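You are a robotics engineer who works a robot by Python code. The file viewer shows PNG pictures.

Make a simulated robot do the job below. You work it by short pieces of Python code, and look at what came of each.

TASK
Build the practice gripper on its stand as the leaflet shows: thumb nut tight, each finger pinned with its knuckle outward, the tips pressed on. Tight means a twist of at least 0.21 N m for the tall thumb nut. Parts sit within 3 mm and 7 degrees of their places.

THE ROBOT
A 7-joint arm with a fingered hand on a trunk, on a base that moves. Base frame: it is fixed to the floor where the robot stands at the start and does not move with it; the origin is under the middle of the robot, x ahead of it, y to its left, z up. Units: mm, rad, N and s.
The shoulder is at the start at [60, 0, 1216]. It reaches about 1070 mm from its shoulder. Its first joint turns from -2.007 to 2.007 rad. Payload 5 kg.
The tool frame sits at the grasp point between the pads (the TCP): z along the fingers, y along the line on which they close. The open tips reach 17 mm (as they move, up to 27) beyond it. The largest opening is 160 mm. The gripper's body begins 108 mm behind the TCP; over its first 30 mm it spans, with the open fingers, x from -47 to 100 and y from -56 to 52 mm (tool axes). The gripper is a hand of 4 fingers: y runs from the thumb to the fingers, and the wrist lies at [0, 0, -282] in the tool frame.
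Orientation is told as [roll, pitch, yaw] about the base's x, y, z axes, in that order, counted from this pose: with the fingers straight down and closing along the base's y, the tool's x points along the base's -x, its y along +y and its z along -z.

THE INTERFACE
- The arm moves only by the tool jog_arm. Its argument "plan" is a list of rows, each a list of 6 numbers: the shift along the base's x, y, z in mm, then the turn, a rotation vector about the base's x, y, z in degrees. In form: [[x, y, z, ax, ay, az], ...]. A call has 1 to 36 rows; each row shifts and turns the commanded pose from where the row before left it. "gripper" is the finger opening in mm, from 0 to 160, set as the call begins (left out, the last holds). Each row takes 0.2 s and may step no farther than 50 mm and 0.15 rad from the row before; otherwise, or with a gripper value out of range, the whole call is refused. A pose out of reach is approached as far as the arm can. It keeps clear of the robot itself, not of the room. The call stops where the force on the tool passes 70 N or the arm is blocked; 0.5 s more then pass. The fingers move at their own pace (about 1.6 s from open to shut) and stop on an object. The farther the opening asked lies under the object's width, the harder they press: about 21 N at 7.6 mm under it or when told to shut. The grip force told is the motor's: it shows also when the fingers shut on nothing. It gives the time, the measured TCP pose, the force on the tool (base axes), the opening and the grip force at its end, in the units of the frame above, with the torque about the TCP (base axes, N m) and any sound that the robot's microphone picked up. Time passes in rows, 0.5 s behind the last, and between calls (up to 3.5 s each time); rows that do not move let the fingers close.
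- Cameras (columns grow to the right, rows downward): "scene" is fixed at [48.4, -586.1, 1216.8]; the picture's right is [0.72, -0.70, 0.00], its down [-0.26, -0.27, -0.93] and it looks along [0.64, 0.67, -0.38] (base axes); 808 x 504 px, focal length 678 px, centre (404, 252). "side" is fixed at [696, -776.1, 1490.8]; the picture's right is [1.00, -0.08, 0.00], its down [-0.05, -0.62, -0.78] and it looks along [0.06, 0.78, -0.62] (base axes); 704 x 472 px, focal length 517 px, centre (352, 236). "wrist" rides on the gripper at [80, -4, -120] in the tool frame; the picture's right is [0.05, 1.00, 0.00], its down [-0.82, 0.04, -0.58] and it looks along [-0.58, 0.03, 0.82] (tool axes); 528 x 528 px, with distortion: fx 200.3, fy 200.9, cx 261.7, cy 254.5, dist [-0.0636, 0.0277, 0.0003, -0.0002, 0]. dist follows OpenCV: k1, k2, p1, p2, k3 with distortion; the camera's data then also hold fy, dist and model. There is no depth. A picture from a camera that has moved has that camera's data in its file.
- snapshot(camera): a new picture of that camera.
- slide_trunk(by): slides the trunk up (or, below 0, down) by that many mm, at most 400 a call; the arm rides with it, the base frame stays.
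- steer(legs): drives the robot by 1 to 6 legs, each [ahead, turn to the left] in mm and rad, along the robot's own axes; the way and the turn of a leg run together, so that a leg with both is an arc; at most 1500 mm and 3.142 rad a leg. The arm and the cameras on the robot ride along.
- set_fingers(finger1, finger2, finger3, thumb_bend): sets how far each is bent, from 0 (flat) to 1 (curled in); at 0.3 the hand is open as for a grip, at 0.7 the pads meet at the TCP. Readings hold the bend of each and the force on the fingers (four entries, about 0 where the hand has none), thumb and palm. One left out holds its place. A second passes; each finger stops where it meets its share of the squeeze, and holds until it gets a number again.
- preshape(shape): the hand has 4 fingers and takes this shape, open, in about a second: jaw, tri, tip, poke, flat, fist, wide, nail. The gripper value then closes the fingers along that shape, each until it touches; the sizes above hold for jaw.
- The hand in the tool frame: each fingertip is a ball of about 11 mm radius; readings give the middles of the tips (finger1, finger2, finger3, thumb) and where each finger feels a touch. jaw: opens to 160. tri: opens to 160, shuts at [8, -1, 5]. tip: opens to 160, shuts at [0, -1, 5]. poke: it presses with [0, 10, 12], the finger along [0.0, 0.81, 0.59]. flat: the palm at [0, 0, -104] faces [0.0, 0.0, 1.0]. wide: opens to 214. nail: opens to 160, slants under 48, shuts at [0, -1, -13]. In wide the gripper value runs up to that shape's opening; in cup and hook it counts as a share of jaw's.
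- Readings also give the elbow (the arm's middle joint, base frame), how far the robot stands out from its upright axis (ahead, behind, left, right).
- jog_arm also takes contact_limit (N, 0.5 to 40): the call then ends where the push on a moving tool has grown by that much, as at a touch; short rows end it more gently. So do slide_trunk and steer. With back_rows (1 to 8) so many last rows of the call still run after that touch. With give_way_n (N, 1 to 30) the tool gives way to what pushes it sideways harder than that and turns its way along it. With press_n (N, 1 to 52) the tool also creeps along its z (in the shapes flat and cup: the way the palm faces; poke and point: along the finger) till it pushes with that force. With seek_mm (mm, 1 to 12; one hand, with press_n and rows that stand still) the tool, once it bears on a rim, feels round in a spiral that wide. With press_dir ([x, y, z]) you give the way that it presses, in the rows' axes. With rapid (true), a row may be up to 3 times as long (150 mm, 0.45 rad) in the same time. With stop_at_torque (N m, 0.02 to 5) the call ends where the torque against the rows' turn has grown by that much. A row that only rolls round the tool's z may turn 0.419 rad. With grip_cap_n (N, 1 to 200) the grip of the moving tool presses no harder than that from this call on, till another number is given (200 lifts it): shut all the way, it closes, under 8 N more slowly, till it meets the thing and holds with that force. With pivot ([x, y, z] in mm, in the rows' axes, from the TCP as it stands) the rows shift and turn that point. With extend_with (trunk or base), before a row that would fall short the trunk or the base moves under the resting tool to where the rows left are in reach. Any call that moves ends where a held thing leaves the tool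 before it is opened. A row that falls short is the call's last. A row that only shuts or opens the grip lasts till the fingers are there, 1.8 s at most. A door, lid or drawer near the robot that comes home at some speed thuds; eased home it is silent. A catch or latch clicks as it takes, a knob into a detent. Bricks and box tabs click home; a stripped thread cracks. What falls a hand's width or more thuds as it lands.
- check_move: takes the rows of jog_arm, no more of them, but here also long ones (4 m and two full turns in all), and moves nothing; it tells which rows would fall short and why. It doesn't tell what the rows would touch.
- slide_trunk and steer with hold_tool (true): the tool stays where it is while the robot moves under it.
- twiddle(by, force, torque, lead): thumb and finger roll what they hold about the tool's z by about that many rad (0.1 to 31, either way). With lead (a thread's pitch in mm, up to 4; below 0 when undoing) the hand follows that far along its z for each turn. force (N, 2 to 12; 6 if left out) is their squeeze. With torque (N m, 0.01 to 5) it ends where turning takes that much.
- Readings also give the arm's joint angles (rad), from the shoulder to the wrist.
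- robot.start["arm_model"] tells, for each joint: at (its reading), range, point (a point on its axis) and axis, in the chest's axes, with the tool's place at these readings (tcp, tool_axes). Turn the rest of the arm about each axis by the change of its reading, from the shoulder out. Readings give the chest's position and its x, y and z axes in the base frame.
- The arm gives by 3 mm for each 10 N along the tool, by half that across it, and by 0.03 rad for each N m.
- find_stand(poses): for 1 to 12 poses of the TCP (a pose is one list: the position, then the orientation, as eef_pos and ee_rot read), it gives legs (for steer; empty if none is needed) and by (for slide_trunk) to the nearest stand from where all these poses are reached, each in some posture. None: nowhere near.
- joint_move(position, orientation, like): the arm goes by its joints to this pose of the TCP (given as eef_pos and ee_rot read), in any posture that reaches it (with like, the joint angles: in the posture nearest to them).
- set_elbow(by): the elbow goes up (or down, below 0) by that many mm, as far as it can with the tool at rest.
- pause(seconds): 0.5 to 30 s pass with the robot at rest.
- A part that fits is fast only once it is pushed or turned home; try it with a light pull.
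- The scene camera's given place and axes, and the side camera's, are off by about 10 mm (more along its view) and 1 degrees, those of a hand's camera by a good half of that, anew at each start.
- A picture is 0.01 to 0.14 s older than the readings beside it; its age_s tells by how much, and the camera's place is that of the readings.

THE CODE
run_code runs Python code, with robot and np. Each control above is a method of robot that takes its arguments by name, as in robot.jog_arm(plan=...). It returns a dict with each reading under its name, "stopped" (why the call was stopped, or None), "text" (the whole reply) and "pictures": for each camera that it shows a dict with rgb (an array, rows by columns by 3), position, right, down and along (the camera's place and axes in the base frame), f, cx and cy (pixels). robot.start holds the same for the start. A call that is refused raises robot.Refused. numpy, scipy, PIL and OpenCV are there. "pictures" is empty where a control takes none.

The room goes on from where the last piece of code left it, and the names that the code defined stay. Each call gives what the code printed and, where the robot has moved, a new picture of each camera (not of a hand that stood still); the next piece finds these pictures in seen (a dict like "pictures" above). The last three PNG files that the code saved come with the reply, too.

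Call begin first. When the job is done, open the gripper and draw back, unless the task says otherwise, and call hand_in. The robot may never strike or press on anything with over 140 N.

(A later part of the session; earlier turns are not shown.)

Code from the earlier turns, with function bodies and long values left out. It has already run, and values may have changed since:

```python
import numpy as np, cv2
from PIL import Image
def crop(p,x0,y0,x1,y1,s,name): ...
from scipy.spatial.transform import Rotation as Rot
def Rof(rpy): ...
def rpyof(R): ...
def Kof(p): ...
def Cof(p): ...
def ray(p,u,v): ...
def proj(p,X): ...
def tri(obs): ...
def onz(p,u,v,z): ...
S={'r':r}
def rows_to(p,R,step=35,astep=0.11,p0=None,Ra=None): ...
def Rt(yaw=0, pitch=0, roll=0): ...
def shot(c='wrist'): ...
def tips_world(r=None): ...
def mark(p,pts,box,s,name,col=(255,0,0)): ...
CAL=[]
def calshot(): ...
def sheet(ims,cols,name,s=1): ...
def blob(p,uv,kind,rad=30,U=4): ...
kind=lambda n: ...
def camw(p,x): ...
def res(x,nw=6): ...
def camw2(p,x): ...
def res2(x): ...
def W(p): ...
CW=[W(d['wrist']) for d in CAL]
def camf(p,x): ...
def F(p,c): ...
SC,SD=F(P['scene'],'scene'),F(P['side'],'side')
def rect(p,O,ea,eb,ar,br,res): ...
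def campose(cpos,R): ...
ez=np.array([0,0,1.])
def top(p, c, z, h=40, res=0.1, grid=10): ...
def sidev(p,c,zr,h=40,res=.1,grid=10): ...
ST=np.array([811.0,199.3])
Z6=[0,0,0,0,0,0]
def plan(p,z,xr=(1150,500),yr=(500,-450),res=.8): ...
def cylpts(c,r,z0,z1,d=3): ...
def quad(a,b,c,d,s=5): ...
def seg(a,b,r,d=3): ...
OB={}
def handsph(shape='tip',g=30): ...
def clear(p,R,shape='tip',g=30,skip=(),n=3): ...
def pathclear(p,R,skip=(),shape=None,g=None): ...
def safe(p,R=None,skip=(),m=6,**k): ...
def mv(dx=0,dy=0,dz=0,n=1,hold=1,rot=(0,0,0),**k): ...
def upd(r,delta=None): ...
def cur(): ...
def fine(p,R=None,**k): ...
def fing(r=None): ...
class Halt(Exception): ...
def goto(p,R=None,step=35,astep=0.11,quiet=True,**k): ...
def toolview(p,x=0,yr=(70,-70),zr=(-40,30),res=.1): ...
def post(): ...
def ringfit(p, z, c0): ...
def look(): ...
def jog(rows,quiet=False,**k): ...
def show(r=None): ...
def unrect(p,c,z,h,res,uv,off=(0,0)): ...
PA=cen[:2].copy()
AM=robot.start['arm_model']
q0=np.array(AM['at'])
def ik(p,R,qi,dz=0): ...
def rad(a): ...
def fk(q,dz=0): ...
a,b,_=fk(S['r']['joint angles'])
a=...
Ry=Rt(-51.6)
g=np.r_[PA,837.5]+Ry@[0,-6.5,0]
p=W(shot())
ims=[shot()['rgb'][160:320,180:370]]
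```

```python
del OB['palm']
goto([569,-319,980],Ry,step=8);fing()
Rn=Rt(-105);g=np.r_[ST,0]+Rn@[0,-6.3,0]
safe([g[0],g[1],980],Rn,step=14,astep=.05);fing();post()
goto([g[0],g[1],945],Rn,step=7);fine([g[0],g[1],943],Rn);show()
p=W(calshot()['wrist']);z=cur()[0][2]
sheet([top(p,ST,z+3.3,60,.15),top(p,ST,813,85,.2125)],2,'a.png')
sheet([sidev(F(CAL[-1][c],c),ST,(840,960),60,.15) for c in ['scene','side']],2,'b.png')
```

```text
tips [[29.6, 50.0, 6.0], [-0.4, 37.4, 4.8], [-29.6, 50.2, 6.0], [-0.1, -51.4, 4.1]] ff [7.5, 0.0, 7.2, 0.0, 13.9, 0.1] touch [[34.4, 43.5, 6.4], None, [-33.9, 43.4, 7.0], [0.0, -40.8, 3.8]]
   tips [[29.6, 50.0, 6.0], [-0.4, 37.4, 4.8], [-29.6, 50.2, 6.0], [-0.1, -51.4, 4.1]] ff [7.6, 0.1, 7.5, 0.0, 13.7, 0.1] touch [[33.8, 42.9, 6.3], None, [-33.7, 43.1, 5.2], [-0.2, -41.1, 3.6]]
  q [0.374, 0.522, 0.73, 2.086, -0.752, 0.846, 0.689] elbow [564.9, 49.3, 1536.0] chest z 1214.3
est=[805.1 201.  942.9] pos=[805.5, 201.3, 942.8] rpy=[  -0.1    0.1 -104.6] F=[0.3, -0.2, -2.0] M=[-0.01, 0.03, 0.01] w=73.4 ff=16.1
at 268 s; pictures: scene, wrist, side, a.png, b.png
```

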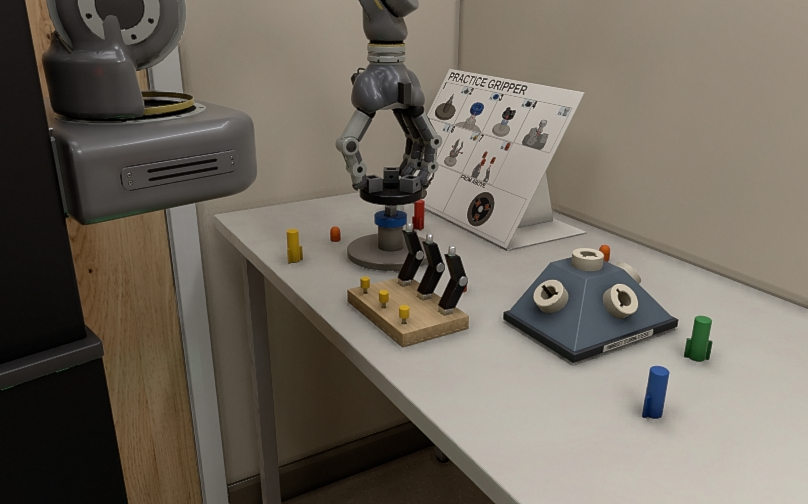

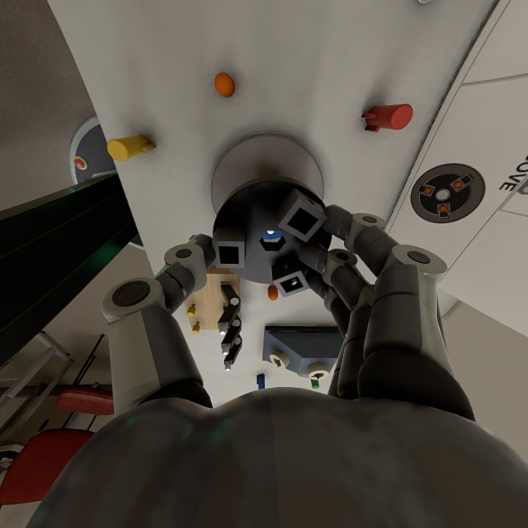

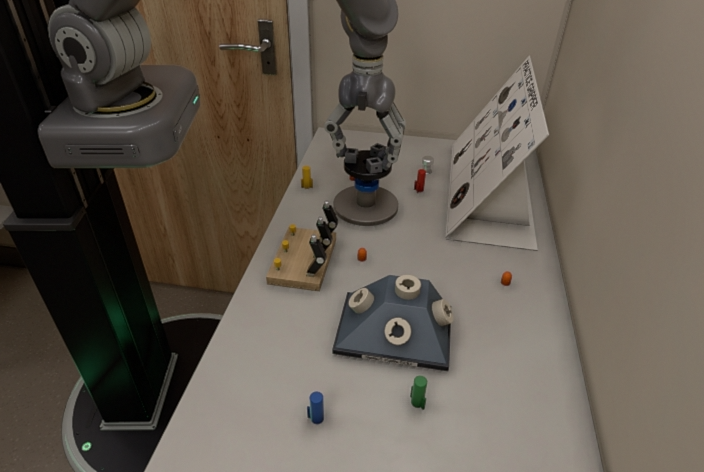

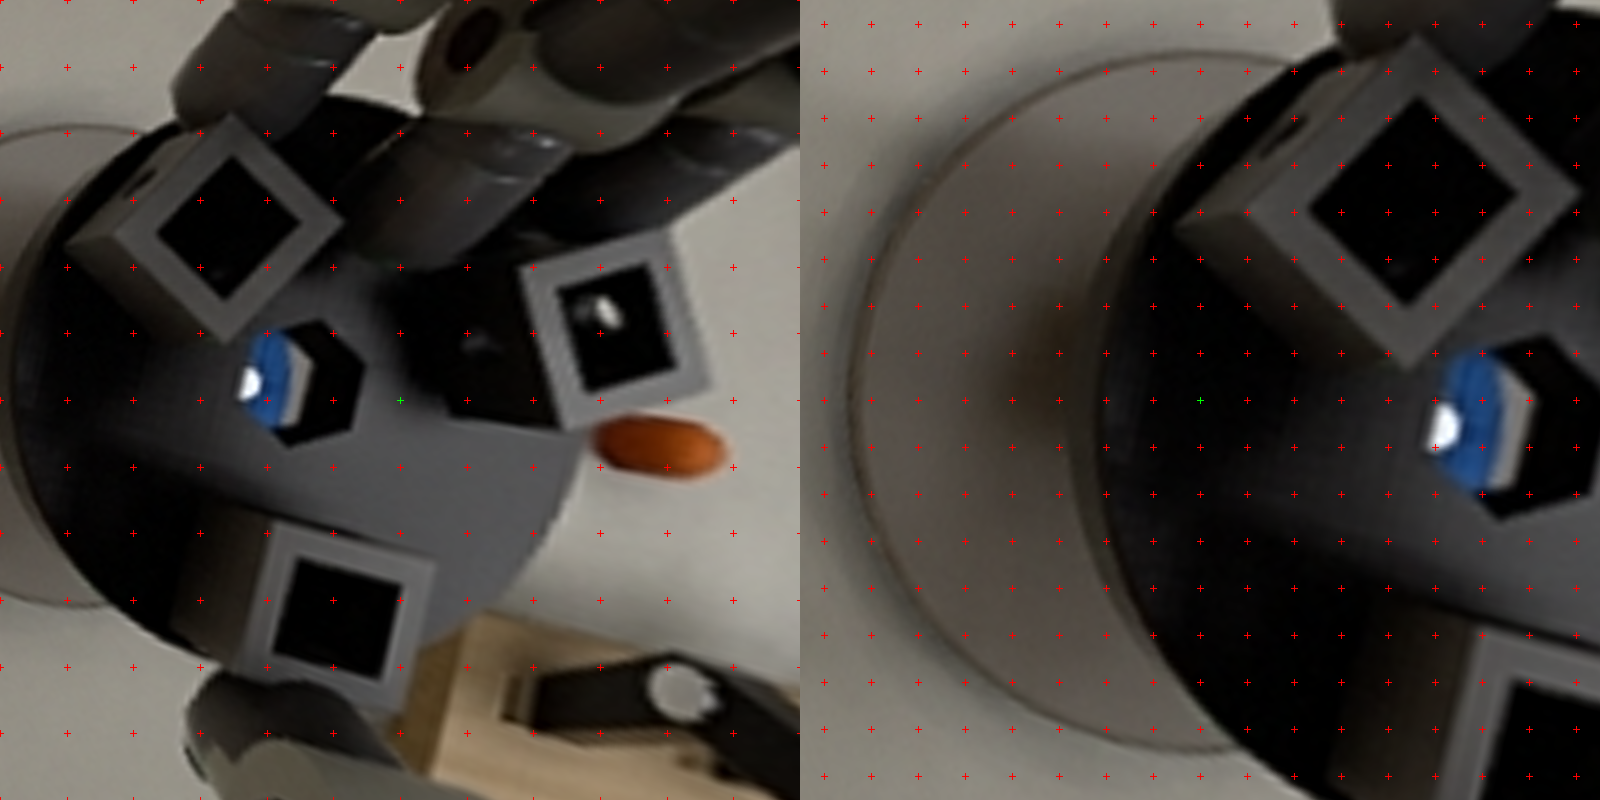

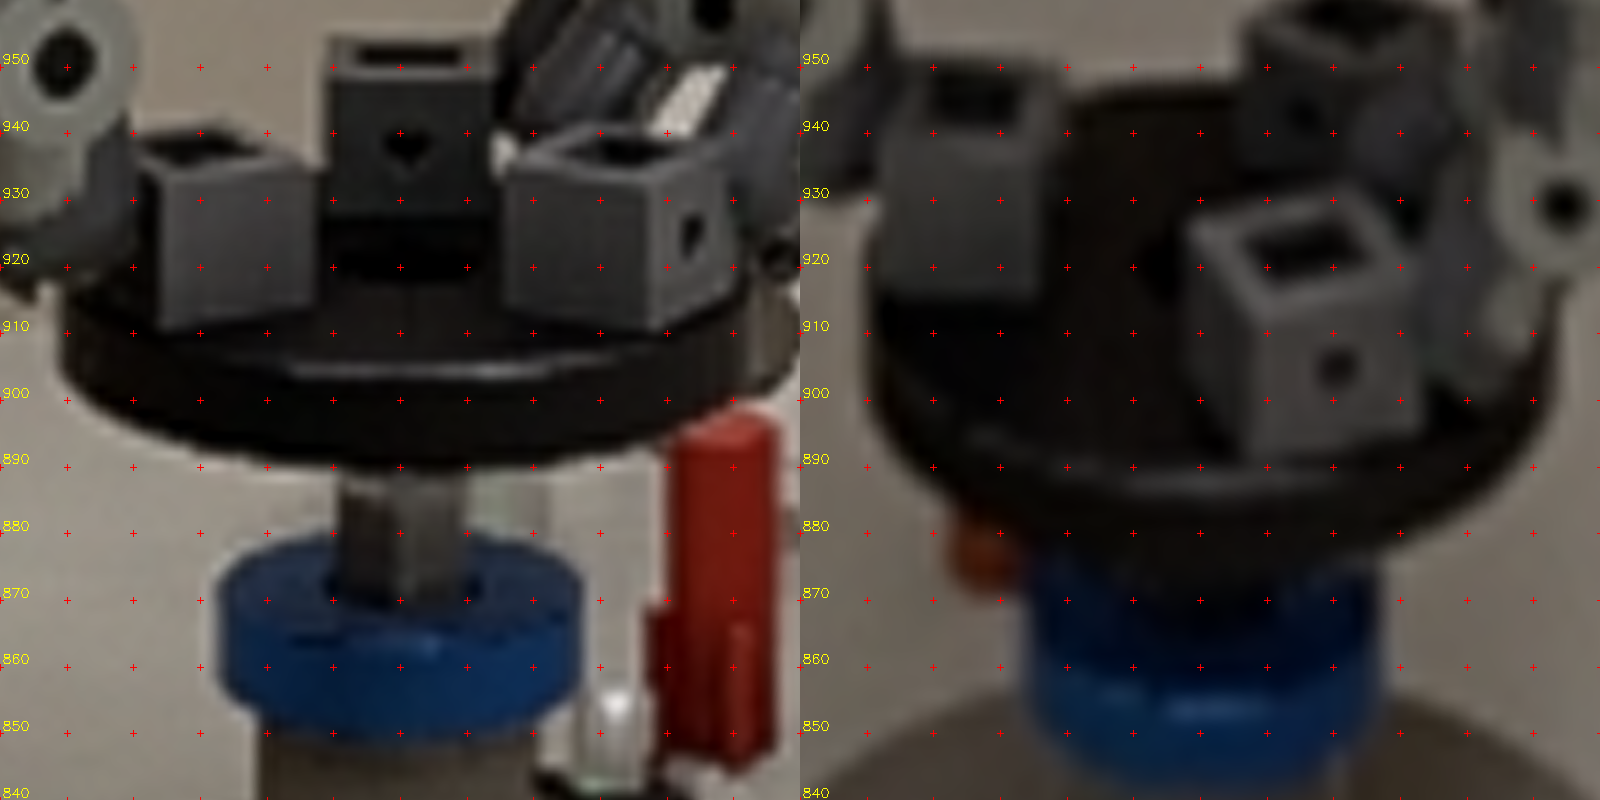

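```python
mv(-1.5,-.4,-13,n=6,rot=(0,0,-.5))
r=mv(dz=-24,n=24,hold=0,contact_limit=4);fing()
sheet([sidev(F(shot(c),c),ST,(840,960),60,.15) for c in ['scene','side']],2,'b.png')
```

```text
est=[803.8 200.7 930.1] pos=[804.4, 201.0, 930.5] rpy=[   0.1    0.2 -105.1] F=[0.6, -0.3, -2.6] M=[-0.02, 0.0, 0.02] w=73.4 ff=16.2
STOP: stopped in row 21: the force on the tool changed by as much as was asked; t | est=[803.9 200.8 912.4] pos=[804.0, 200.8, 912.4] rpy=[   0.1    0.2 -105.1] F=[0.1, 0.5, -1.3] M=[0.05, -0.01, 0.02] w=73.4 ff=16.3
   tips [[29.6, 50.0, 6.0], [-0.4, 37.4, 4.8], [-29.6, 50.2, 6.0], [-0.1, -51.4, 4.1]] ff [7.7, 0.0, 7.8, 0.1, 14.1, 0.1] touch [[33.4, 43.3, 6.4], None, [-33.6, 43.0, 6.2], [0.5, -40.6, 4.0]]
at 274 s; pictures: scene, wrist, side, b.png
```

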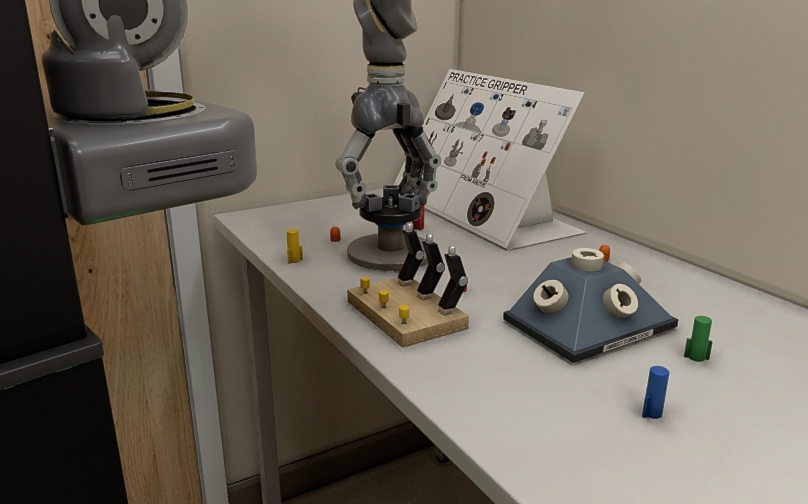

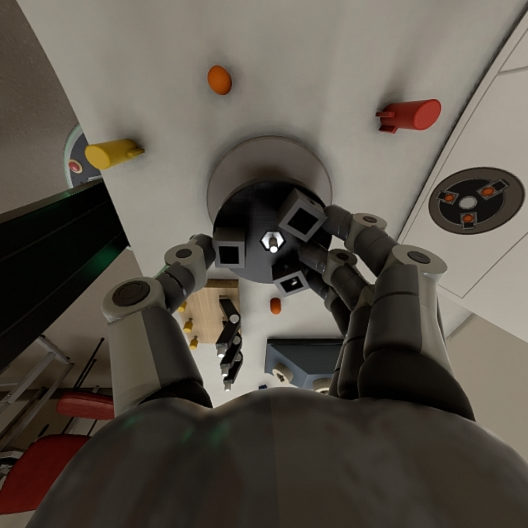

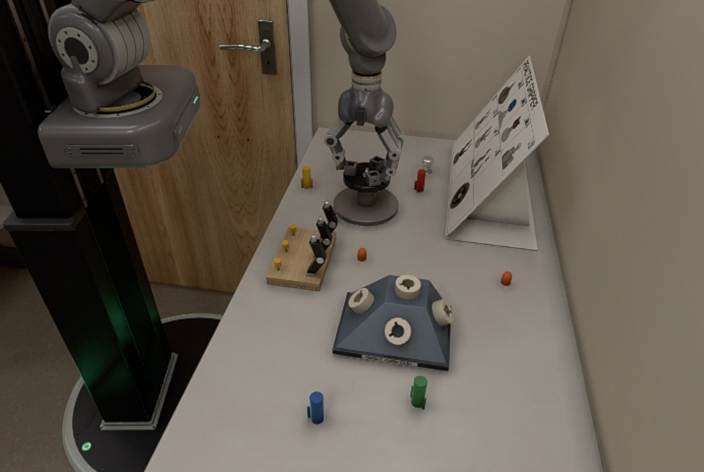

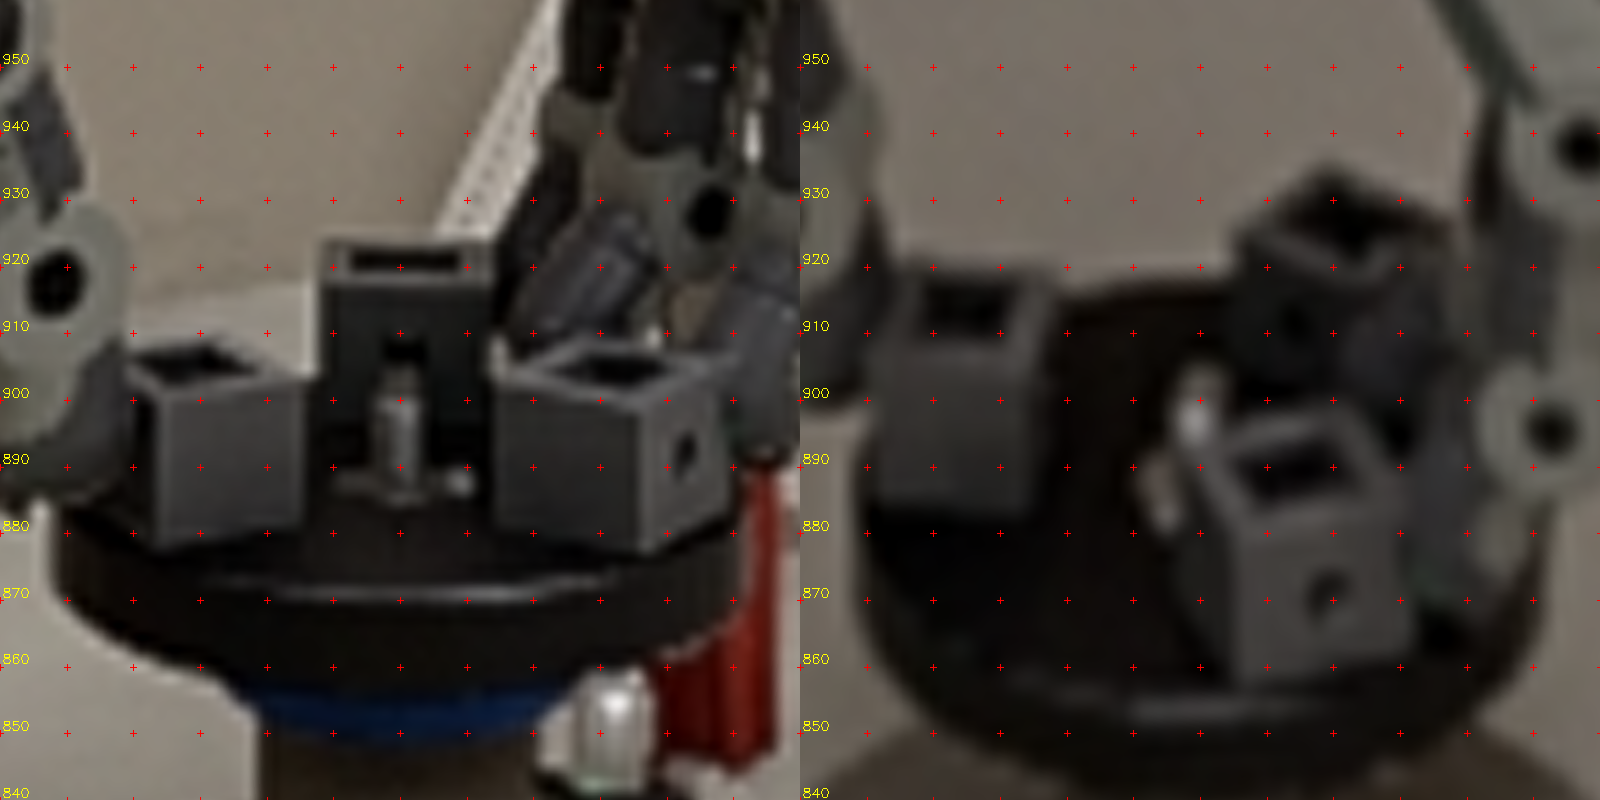

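```python
r=mv(dz=-4,n=8,hold=0,contact_limit=9)
r=jog([Z6]*2,gripper=100)
mv(dz=60,n=6)
AV=[]
safe([811,199,965],Rt(-105));AV.append(W(calshot()['wrist']))
safe(campose([*ST,1080],Rt(-15)),Rt(-15));AV.append(W(calshot()['wrist']))
sheet([top(q,ST,913,60,.15) for q in AV],2,'a.png')
NU=np.array([983.6,351])
sheet([sidev(q,NU,(790,850),25,.08,5) for q in [SC,SD]],2,'b.png')
for yaw in (-105,-60,-15,30,75): print(yaw,clear([*NU,836],Rt(yaw),'tip',45,skip=('nut',)),clear([*NU,836],Rt(yaw),'jaw',45,skip=('nut',),n=2))
```

```text
STOP: stopped in row 8: the force on the tool changed by as much as was asked; th | est=[803.9 200.8 911.9] pos=[804.1, 201.0, 911.9] rpy=[   0.1    0.2 -105.1] F=[-0.2, 0.9, 0.0] M=[-0.05, -0.01, 0.01] w=73.4 ff=16.3
est=[804.  200.4 911.4] pos=[804.4, 199.1, 909.6] rpy=[   0.1    0.2 -105.1] F=[0.3, 0.44, 0.55] M=[0.03, 0.03, 0.03] w=97.6 ff=0.1
est=[803.8 200.5 971.3] pos=[803.1, 200.5, 971.1] rpy=[   0.2    0.2 -105.2] F=[0.0, 0.3, 0.3] M=[-0.01, -0.01, -0.03] w=97.6 ff=0.0
-105 [(-11.3, 'leaflet', (-30, 100, -35)), (19.0, 'table', (0, 33, 6)), (69.0, 'red', (0, -35, 4))] [(19.0, 'table', (0, 33, 6)), (23.1, 'leaflet', (-30, 48, -14))]
-60 [(-10.5, 'leaflet', (-30, 108, -27)), (19.0, 'table', (0, 33, 6)), (36.5, 'red', (0, -58, -29))] [(17.3, 'leaflet', (-30, 48, -14)), (19.0, 'table', (0, 33, 6))]
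-15 [(13.0, 'red', (0, -62, -35)), (19.0, 'table', (0, 33, 6)), (41.0, 'leaflet', (-30, 124, -14))] [(13.0, 'red', (0, -62, -35)), (19.0, 'table', (0, 33, 6))]
30 [(19.0, 'table', (0, 33, 6)), (33.7, 'leaflet', (0, -50, -17)), (48.8, 'red', (0, -42, -6))] [(19.0, 'table', (0, 33, 6)), (33.7, 'leaflet', (0, -50, -17))]
75 [(16.8, 'leaflet', (0, -73, -53)), (19.0, 'table', (0, 33, 6)), (55.8, 'tipA', (30, 124, -14))] [(16.8, 'leaflet', (0, -73, -53)), (19.0, 'table', (0, 33, 6))]
at 285 s; pictures: scene, wrist, side, a.png, b.png
```

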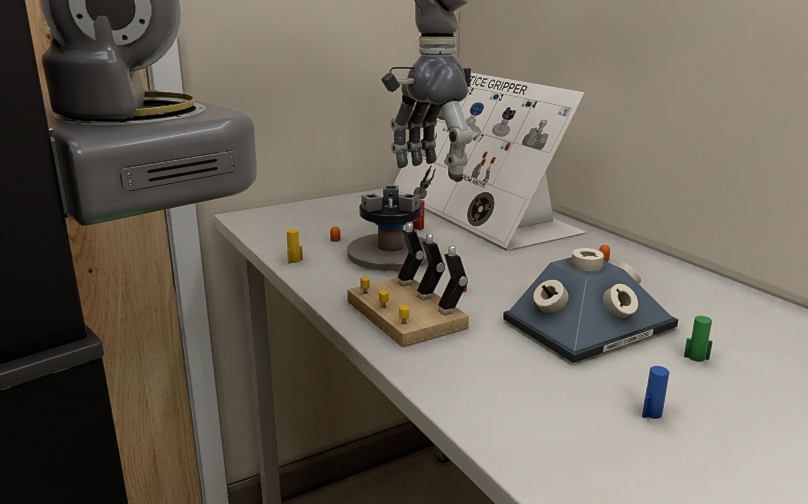

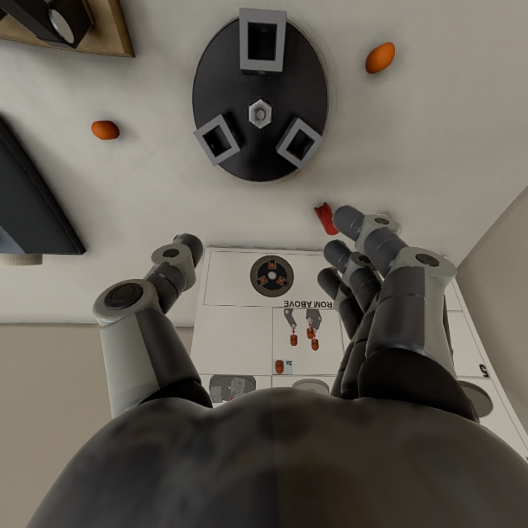

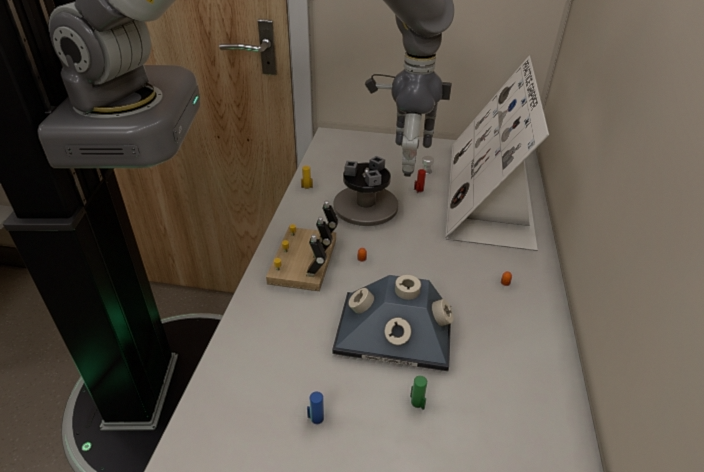

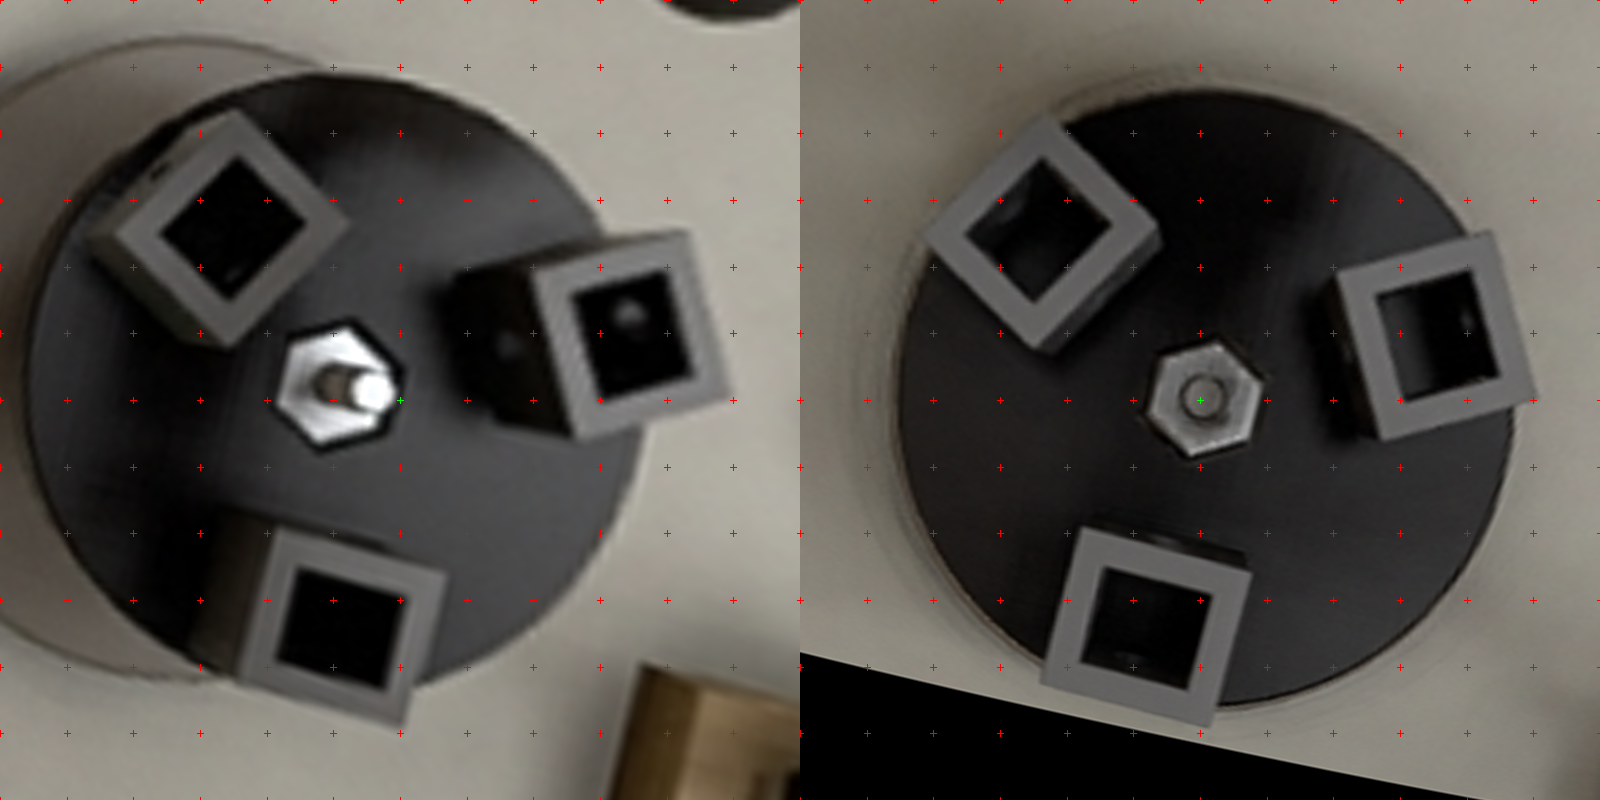

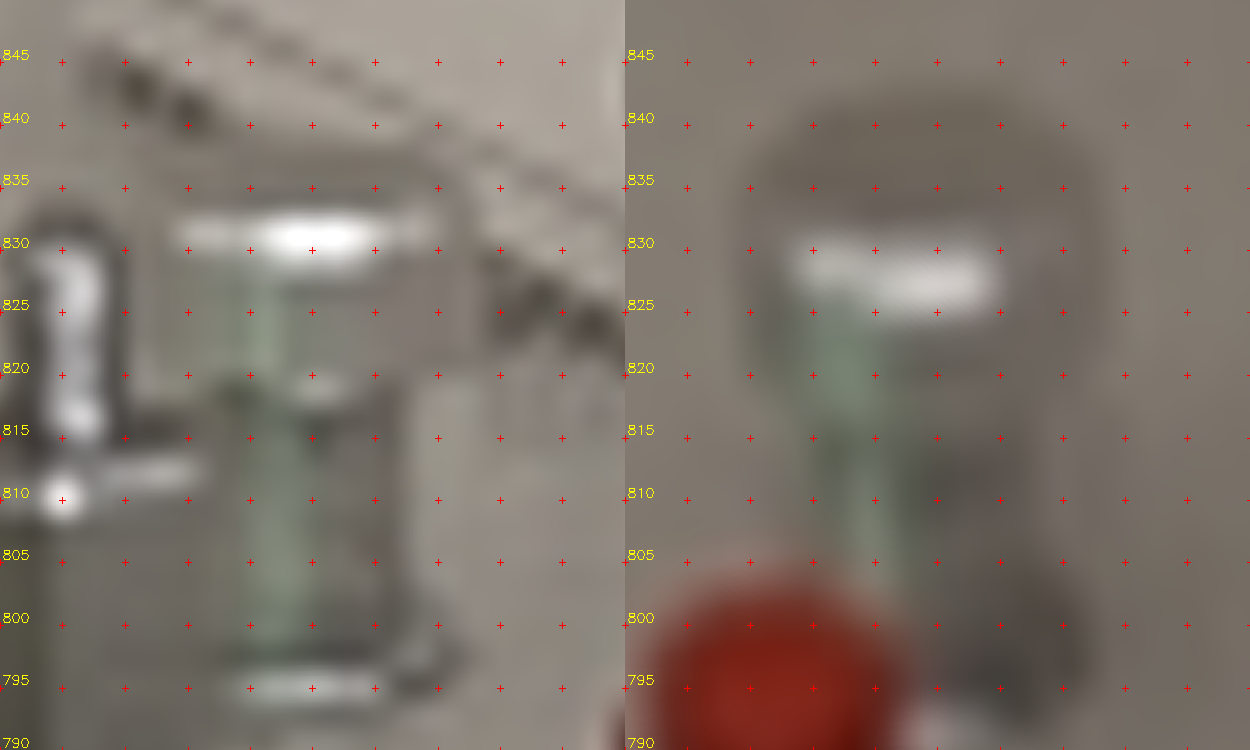

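```python
def boxpts(c,a,hx,hy,z0,z1,s=3):
    u,v=rad(a),rad(a+90);c=np.r_[c[:2],0];cs=[c+sx*hx*u+sy*hy*v for sx,sy in[(-1,-1),(1,-1),(1,1),(-1,1)]]
    return np.vstack([quad(cs[i]+z0*ez,cs[(i+1)%4]+z0*ez,cs[(i+1)%4]+z1*ez,cs[i]+z1*ez,s) for i in range(4)]+[quad(*[q+z1*ez for q in cs],s)])
SA=[45,165,-75]
OB['palmS']=np.vstack([cylpts(ST,52.5,873,889)]+[boxpts(np.r_[ST,0]+35.4*rad(a),a,12,13,889,914) for a in SA])
safe([900,280,1000],Rt(10))
upd(robot.preshape(shape='tip'));jog([Z6]*2,gripper=48,quiet=True)
NV=[]
for pos,o in [([975,350,900],(-15,0)),([950,350,880],(-20,35)),([984,351,900],(55,0)),([984,351,880],(25,0))]:
    safe(pos,Rt(*o),m=8);NV.append(W(calshot()['wrist']))
sheet([top(q,NU,838,25,.08,5) for q in (NV[0],NV[2],NV[3])],3,'a.png',.8)
sheet([sidev(q,NU,(785,855),25,.08,5) for q in NV[1:2]+[CW[7]]],2,'b.png')
```

```text
at 300 s; pictures: scene, wrist, side, a.png, b.png
```

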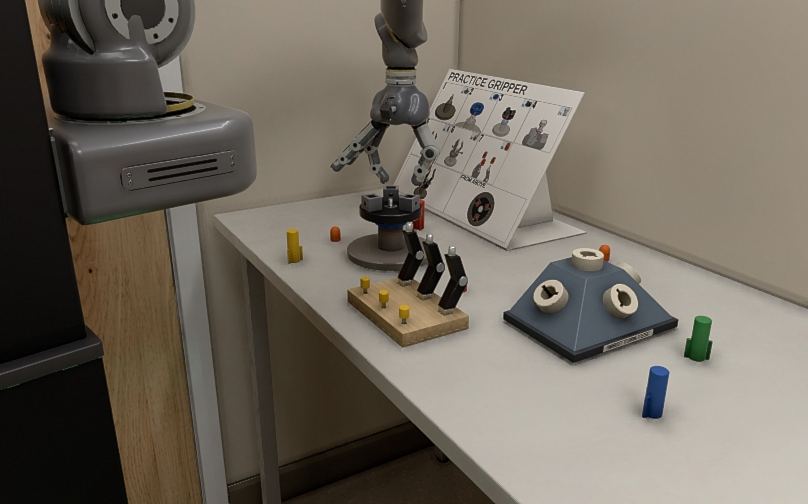

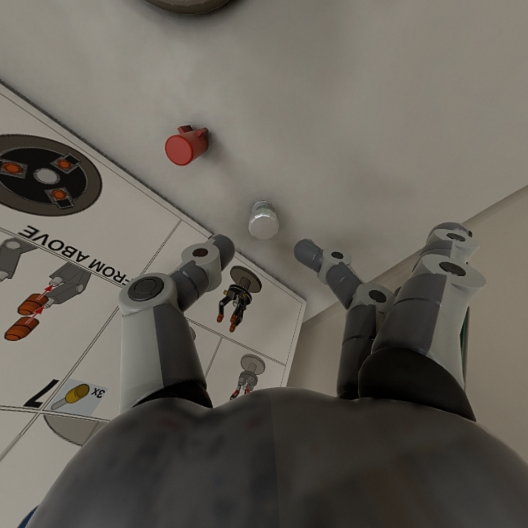

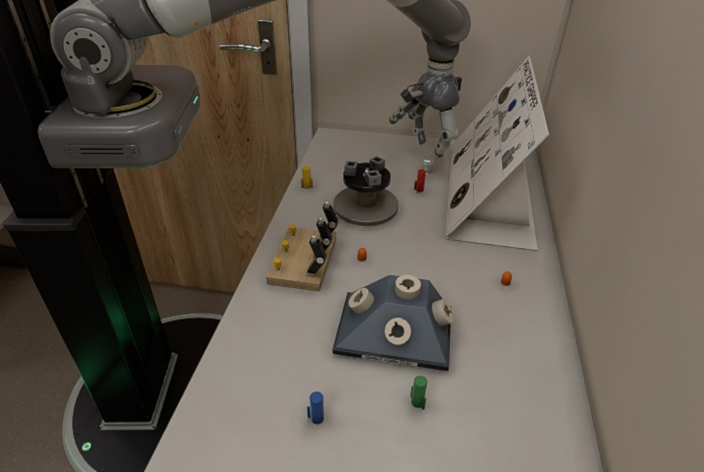

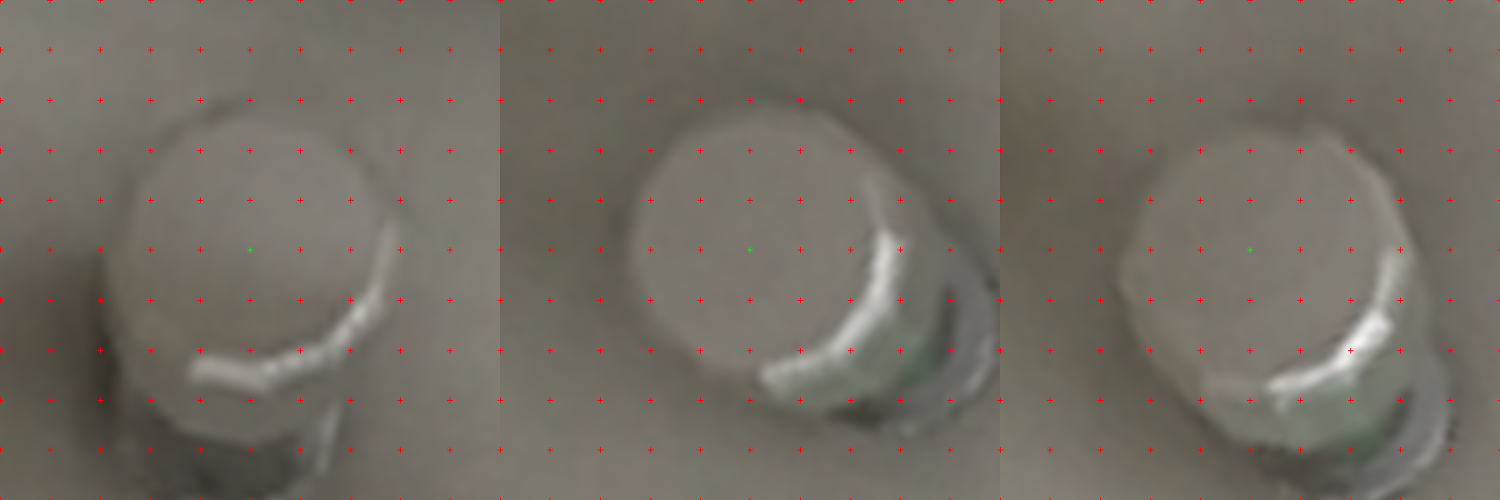

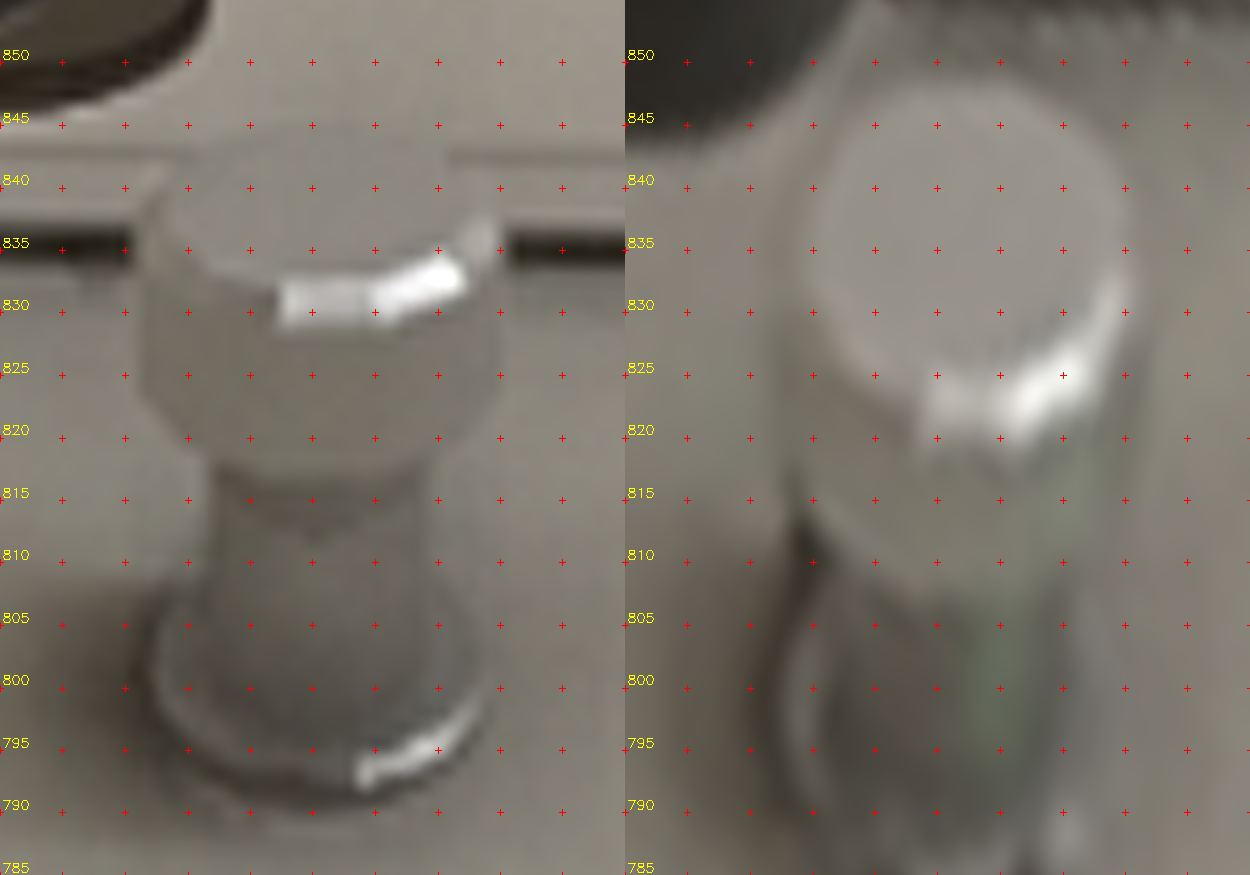

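```python
NU=np.array([983.2,350.0]);Ry=Rt(25);g=np.r_[NU,837]+Ry@[0,.4,0]
fine(g+[0,0,22],Ry,gripper=42)
goto(g,Ry,step=3,contact_limit=5);show()
p=W(shot());a=top(p,NU,838,30,.08,5)
Image.fromarray(a).save('a.png');fing()
```

```text
est=[983.  350.1 837.2] pos=[982.9, 349.5, 837.9] rpy=[-0.2 -0.3 24.9] F=[0.6, -0.1, 1.0] M=[-0.02, -0.01, 0.0] w=42.4 ff=0.1
   tips [[30.1, 125.5, -14.3], [0.1, 32.1, 6.1], [-30.9, 124.0, -14.5], [0.4, -34.6, 4.3]] ff [0.1, 0.0, 0.0, 0.1, 0.0, 0.1] touch None
at 303 s; pictures: scene, wrist, side, a.png
```

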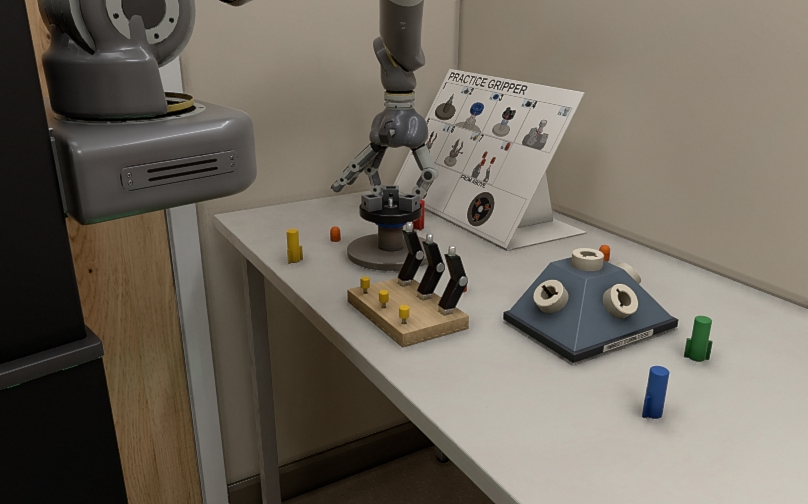

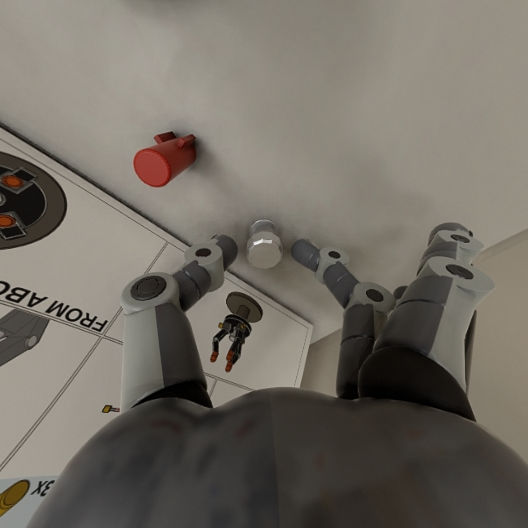

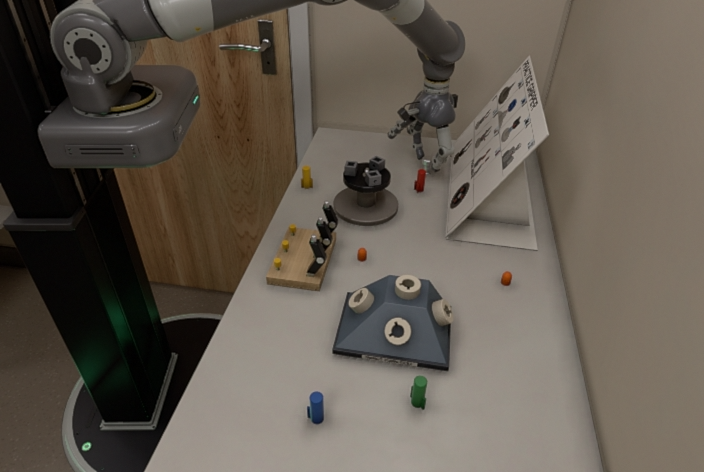

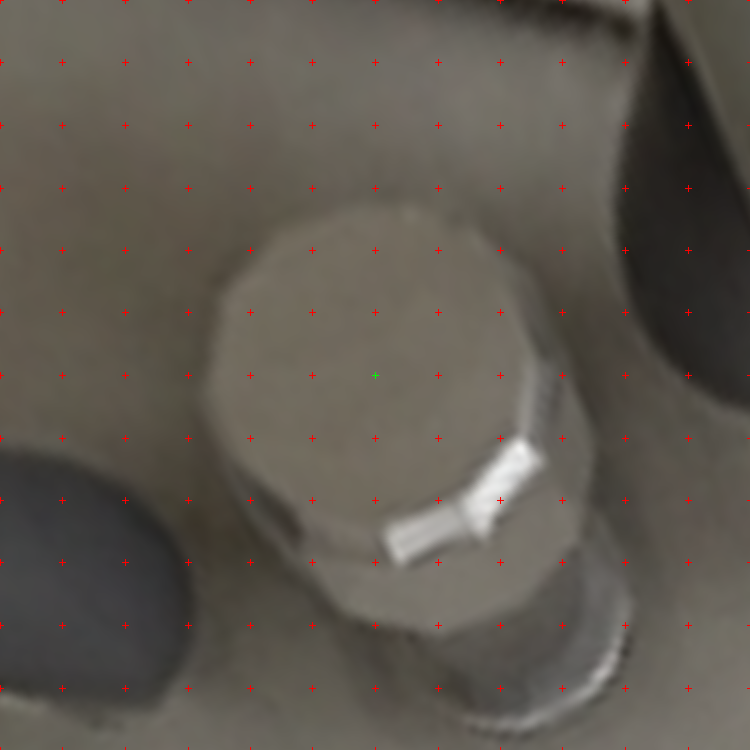

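```python
mv(.4,.3,0,quiet=True)
r=jog([Z6]*7,gripper=0,grip_cap_n=8);fing()
ims=[];look()
r=mv(dz=4,n=4,hold=3);fing();look()
upd(robot.pause(seconds=2));look()
del OB['nut']
goto([983,350,950],Ry,step=7);look();fing()
g=np.r_[ST,950]+Ry@[0,.5,0]
safe(g,Ry,step=10);fine(g-[0,0,4],Ry);look();fing();show()
sheet(ims,3,'a.png',3.5)
p=W(calshot()['wrist']);z=cur()[0][2]
sheet([sidev(F(CAL[-1][c],c),ST,(870,960),40,.1) for c in ['scene','side']],2,'b.png')
sheet([top(p,ST,z+.8,50,.125),top(p,ST,914.5,50,.125)],2,'c.png')
```

```text
est=[983.3 350.2 837.4] pos=[982.9, 349.7, 837.7] rpy=[-0.2 -0.3 24.9] F=[0.09, 0.11, 0.02] M=[-0.01, 0.0, -0.01] w=25.9 ff=7.7
   tips [[31.1, 95.6, 4.0], [0.3, 23.2, 5.6], [-30.4, 94.5, 4.3], [-0.2, -25.8, 3.9]] ff [0.1, 7.2, 0.0, 0.1, 7.2, 0.0] touch [None, [-0.3, 13.4, 5.5], None, [-0.5, -15.0, 3.9]]
est=[983.2 350.3 841.2] pos=[983.2, 350.4, 840.7] rpy=[-0.2 -0.3 24.9] F=[-0.13, -0.08, -0.61] M=[0.02, 0.01, 0.0] w=25.9 ff=7.8
   tips [[30.1, 94.1, 5.1], [0.3, 23.2, 5.6], [-30.4, 94.5, 4.3], [-0.2, -25.8, 3.9]] ff [0.0, 7.2, 0.0, 0.0, 7.2, 0.0] touch [None, [0.4, 14.0, 5.8], None, [-0.8, -14.5, 4.0]]
   tips [[30.1, 94.1, 5.1], [0.3, 23.2, 5.6], [-30.4, 94.5, 4.3], [-0.2, -25.8, 3.9]] ff [0.0, 7.2, 0.0, 0.1, 7.1, 0.1] touch [None, [-0.2, 14.1, 6.7], None, [0.0, -15.2, 4.2]]
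   tips [[30.1, 94.1, 5.1], [0.3, 23.2, 5.6], [-30.4, 94.5, 4.3], [1.0, -24.6, 3.0]] ff [0.0, 7.3, 0.0, 0.1, 7.3, 0.1] touch [None, [0.2, 14.9, 6.3], None, [-0.5, -16.0, 3.4]]
est=[810.6 199.9 945.8] pos=[810.3, 200.1, 945.5] rpy=[ 0.1  0.2 25.3] F=[0.4, 0.9, 0.4] M=[0.02, 0.02, -0.01] w=26.3 ff=7.9
at 319 s; pictures: scene, wrist, side, a.png, b.png, c.png
```

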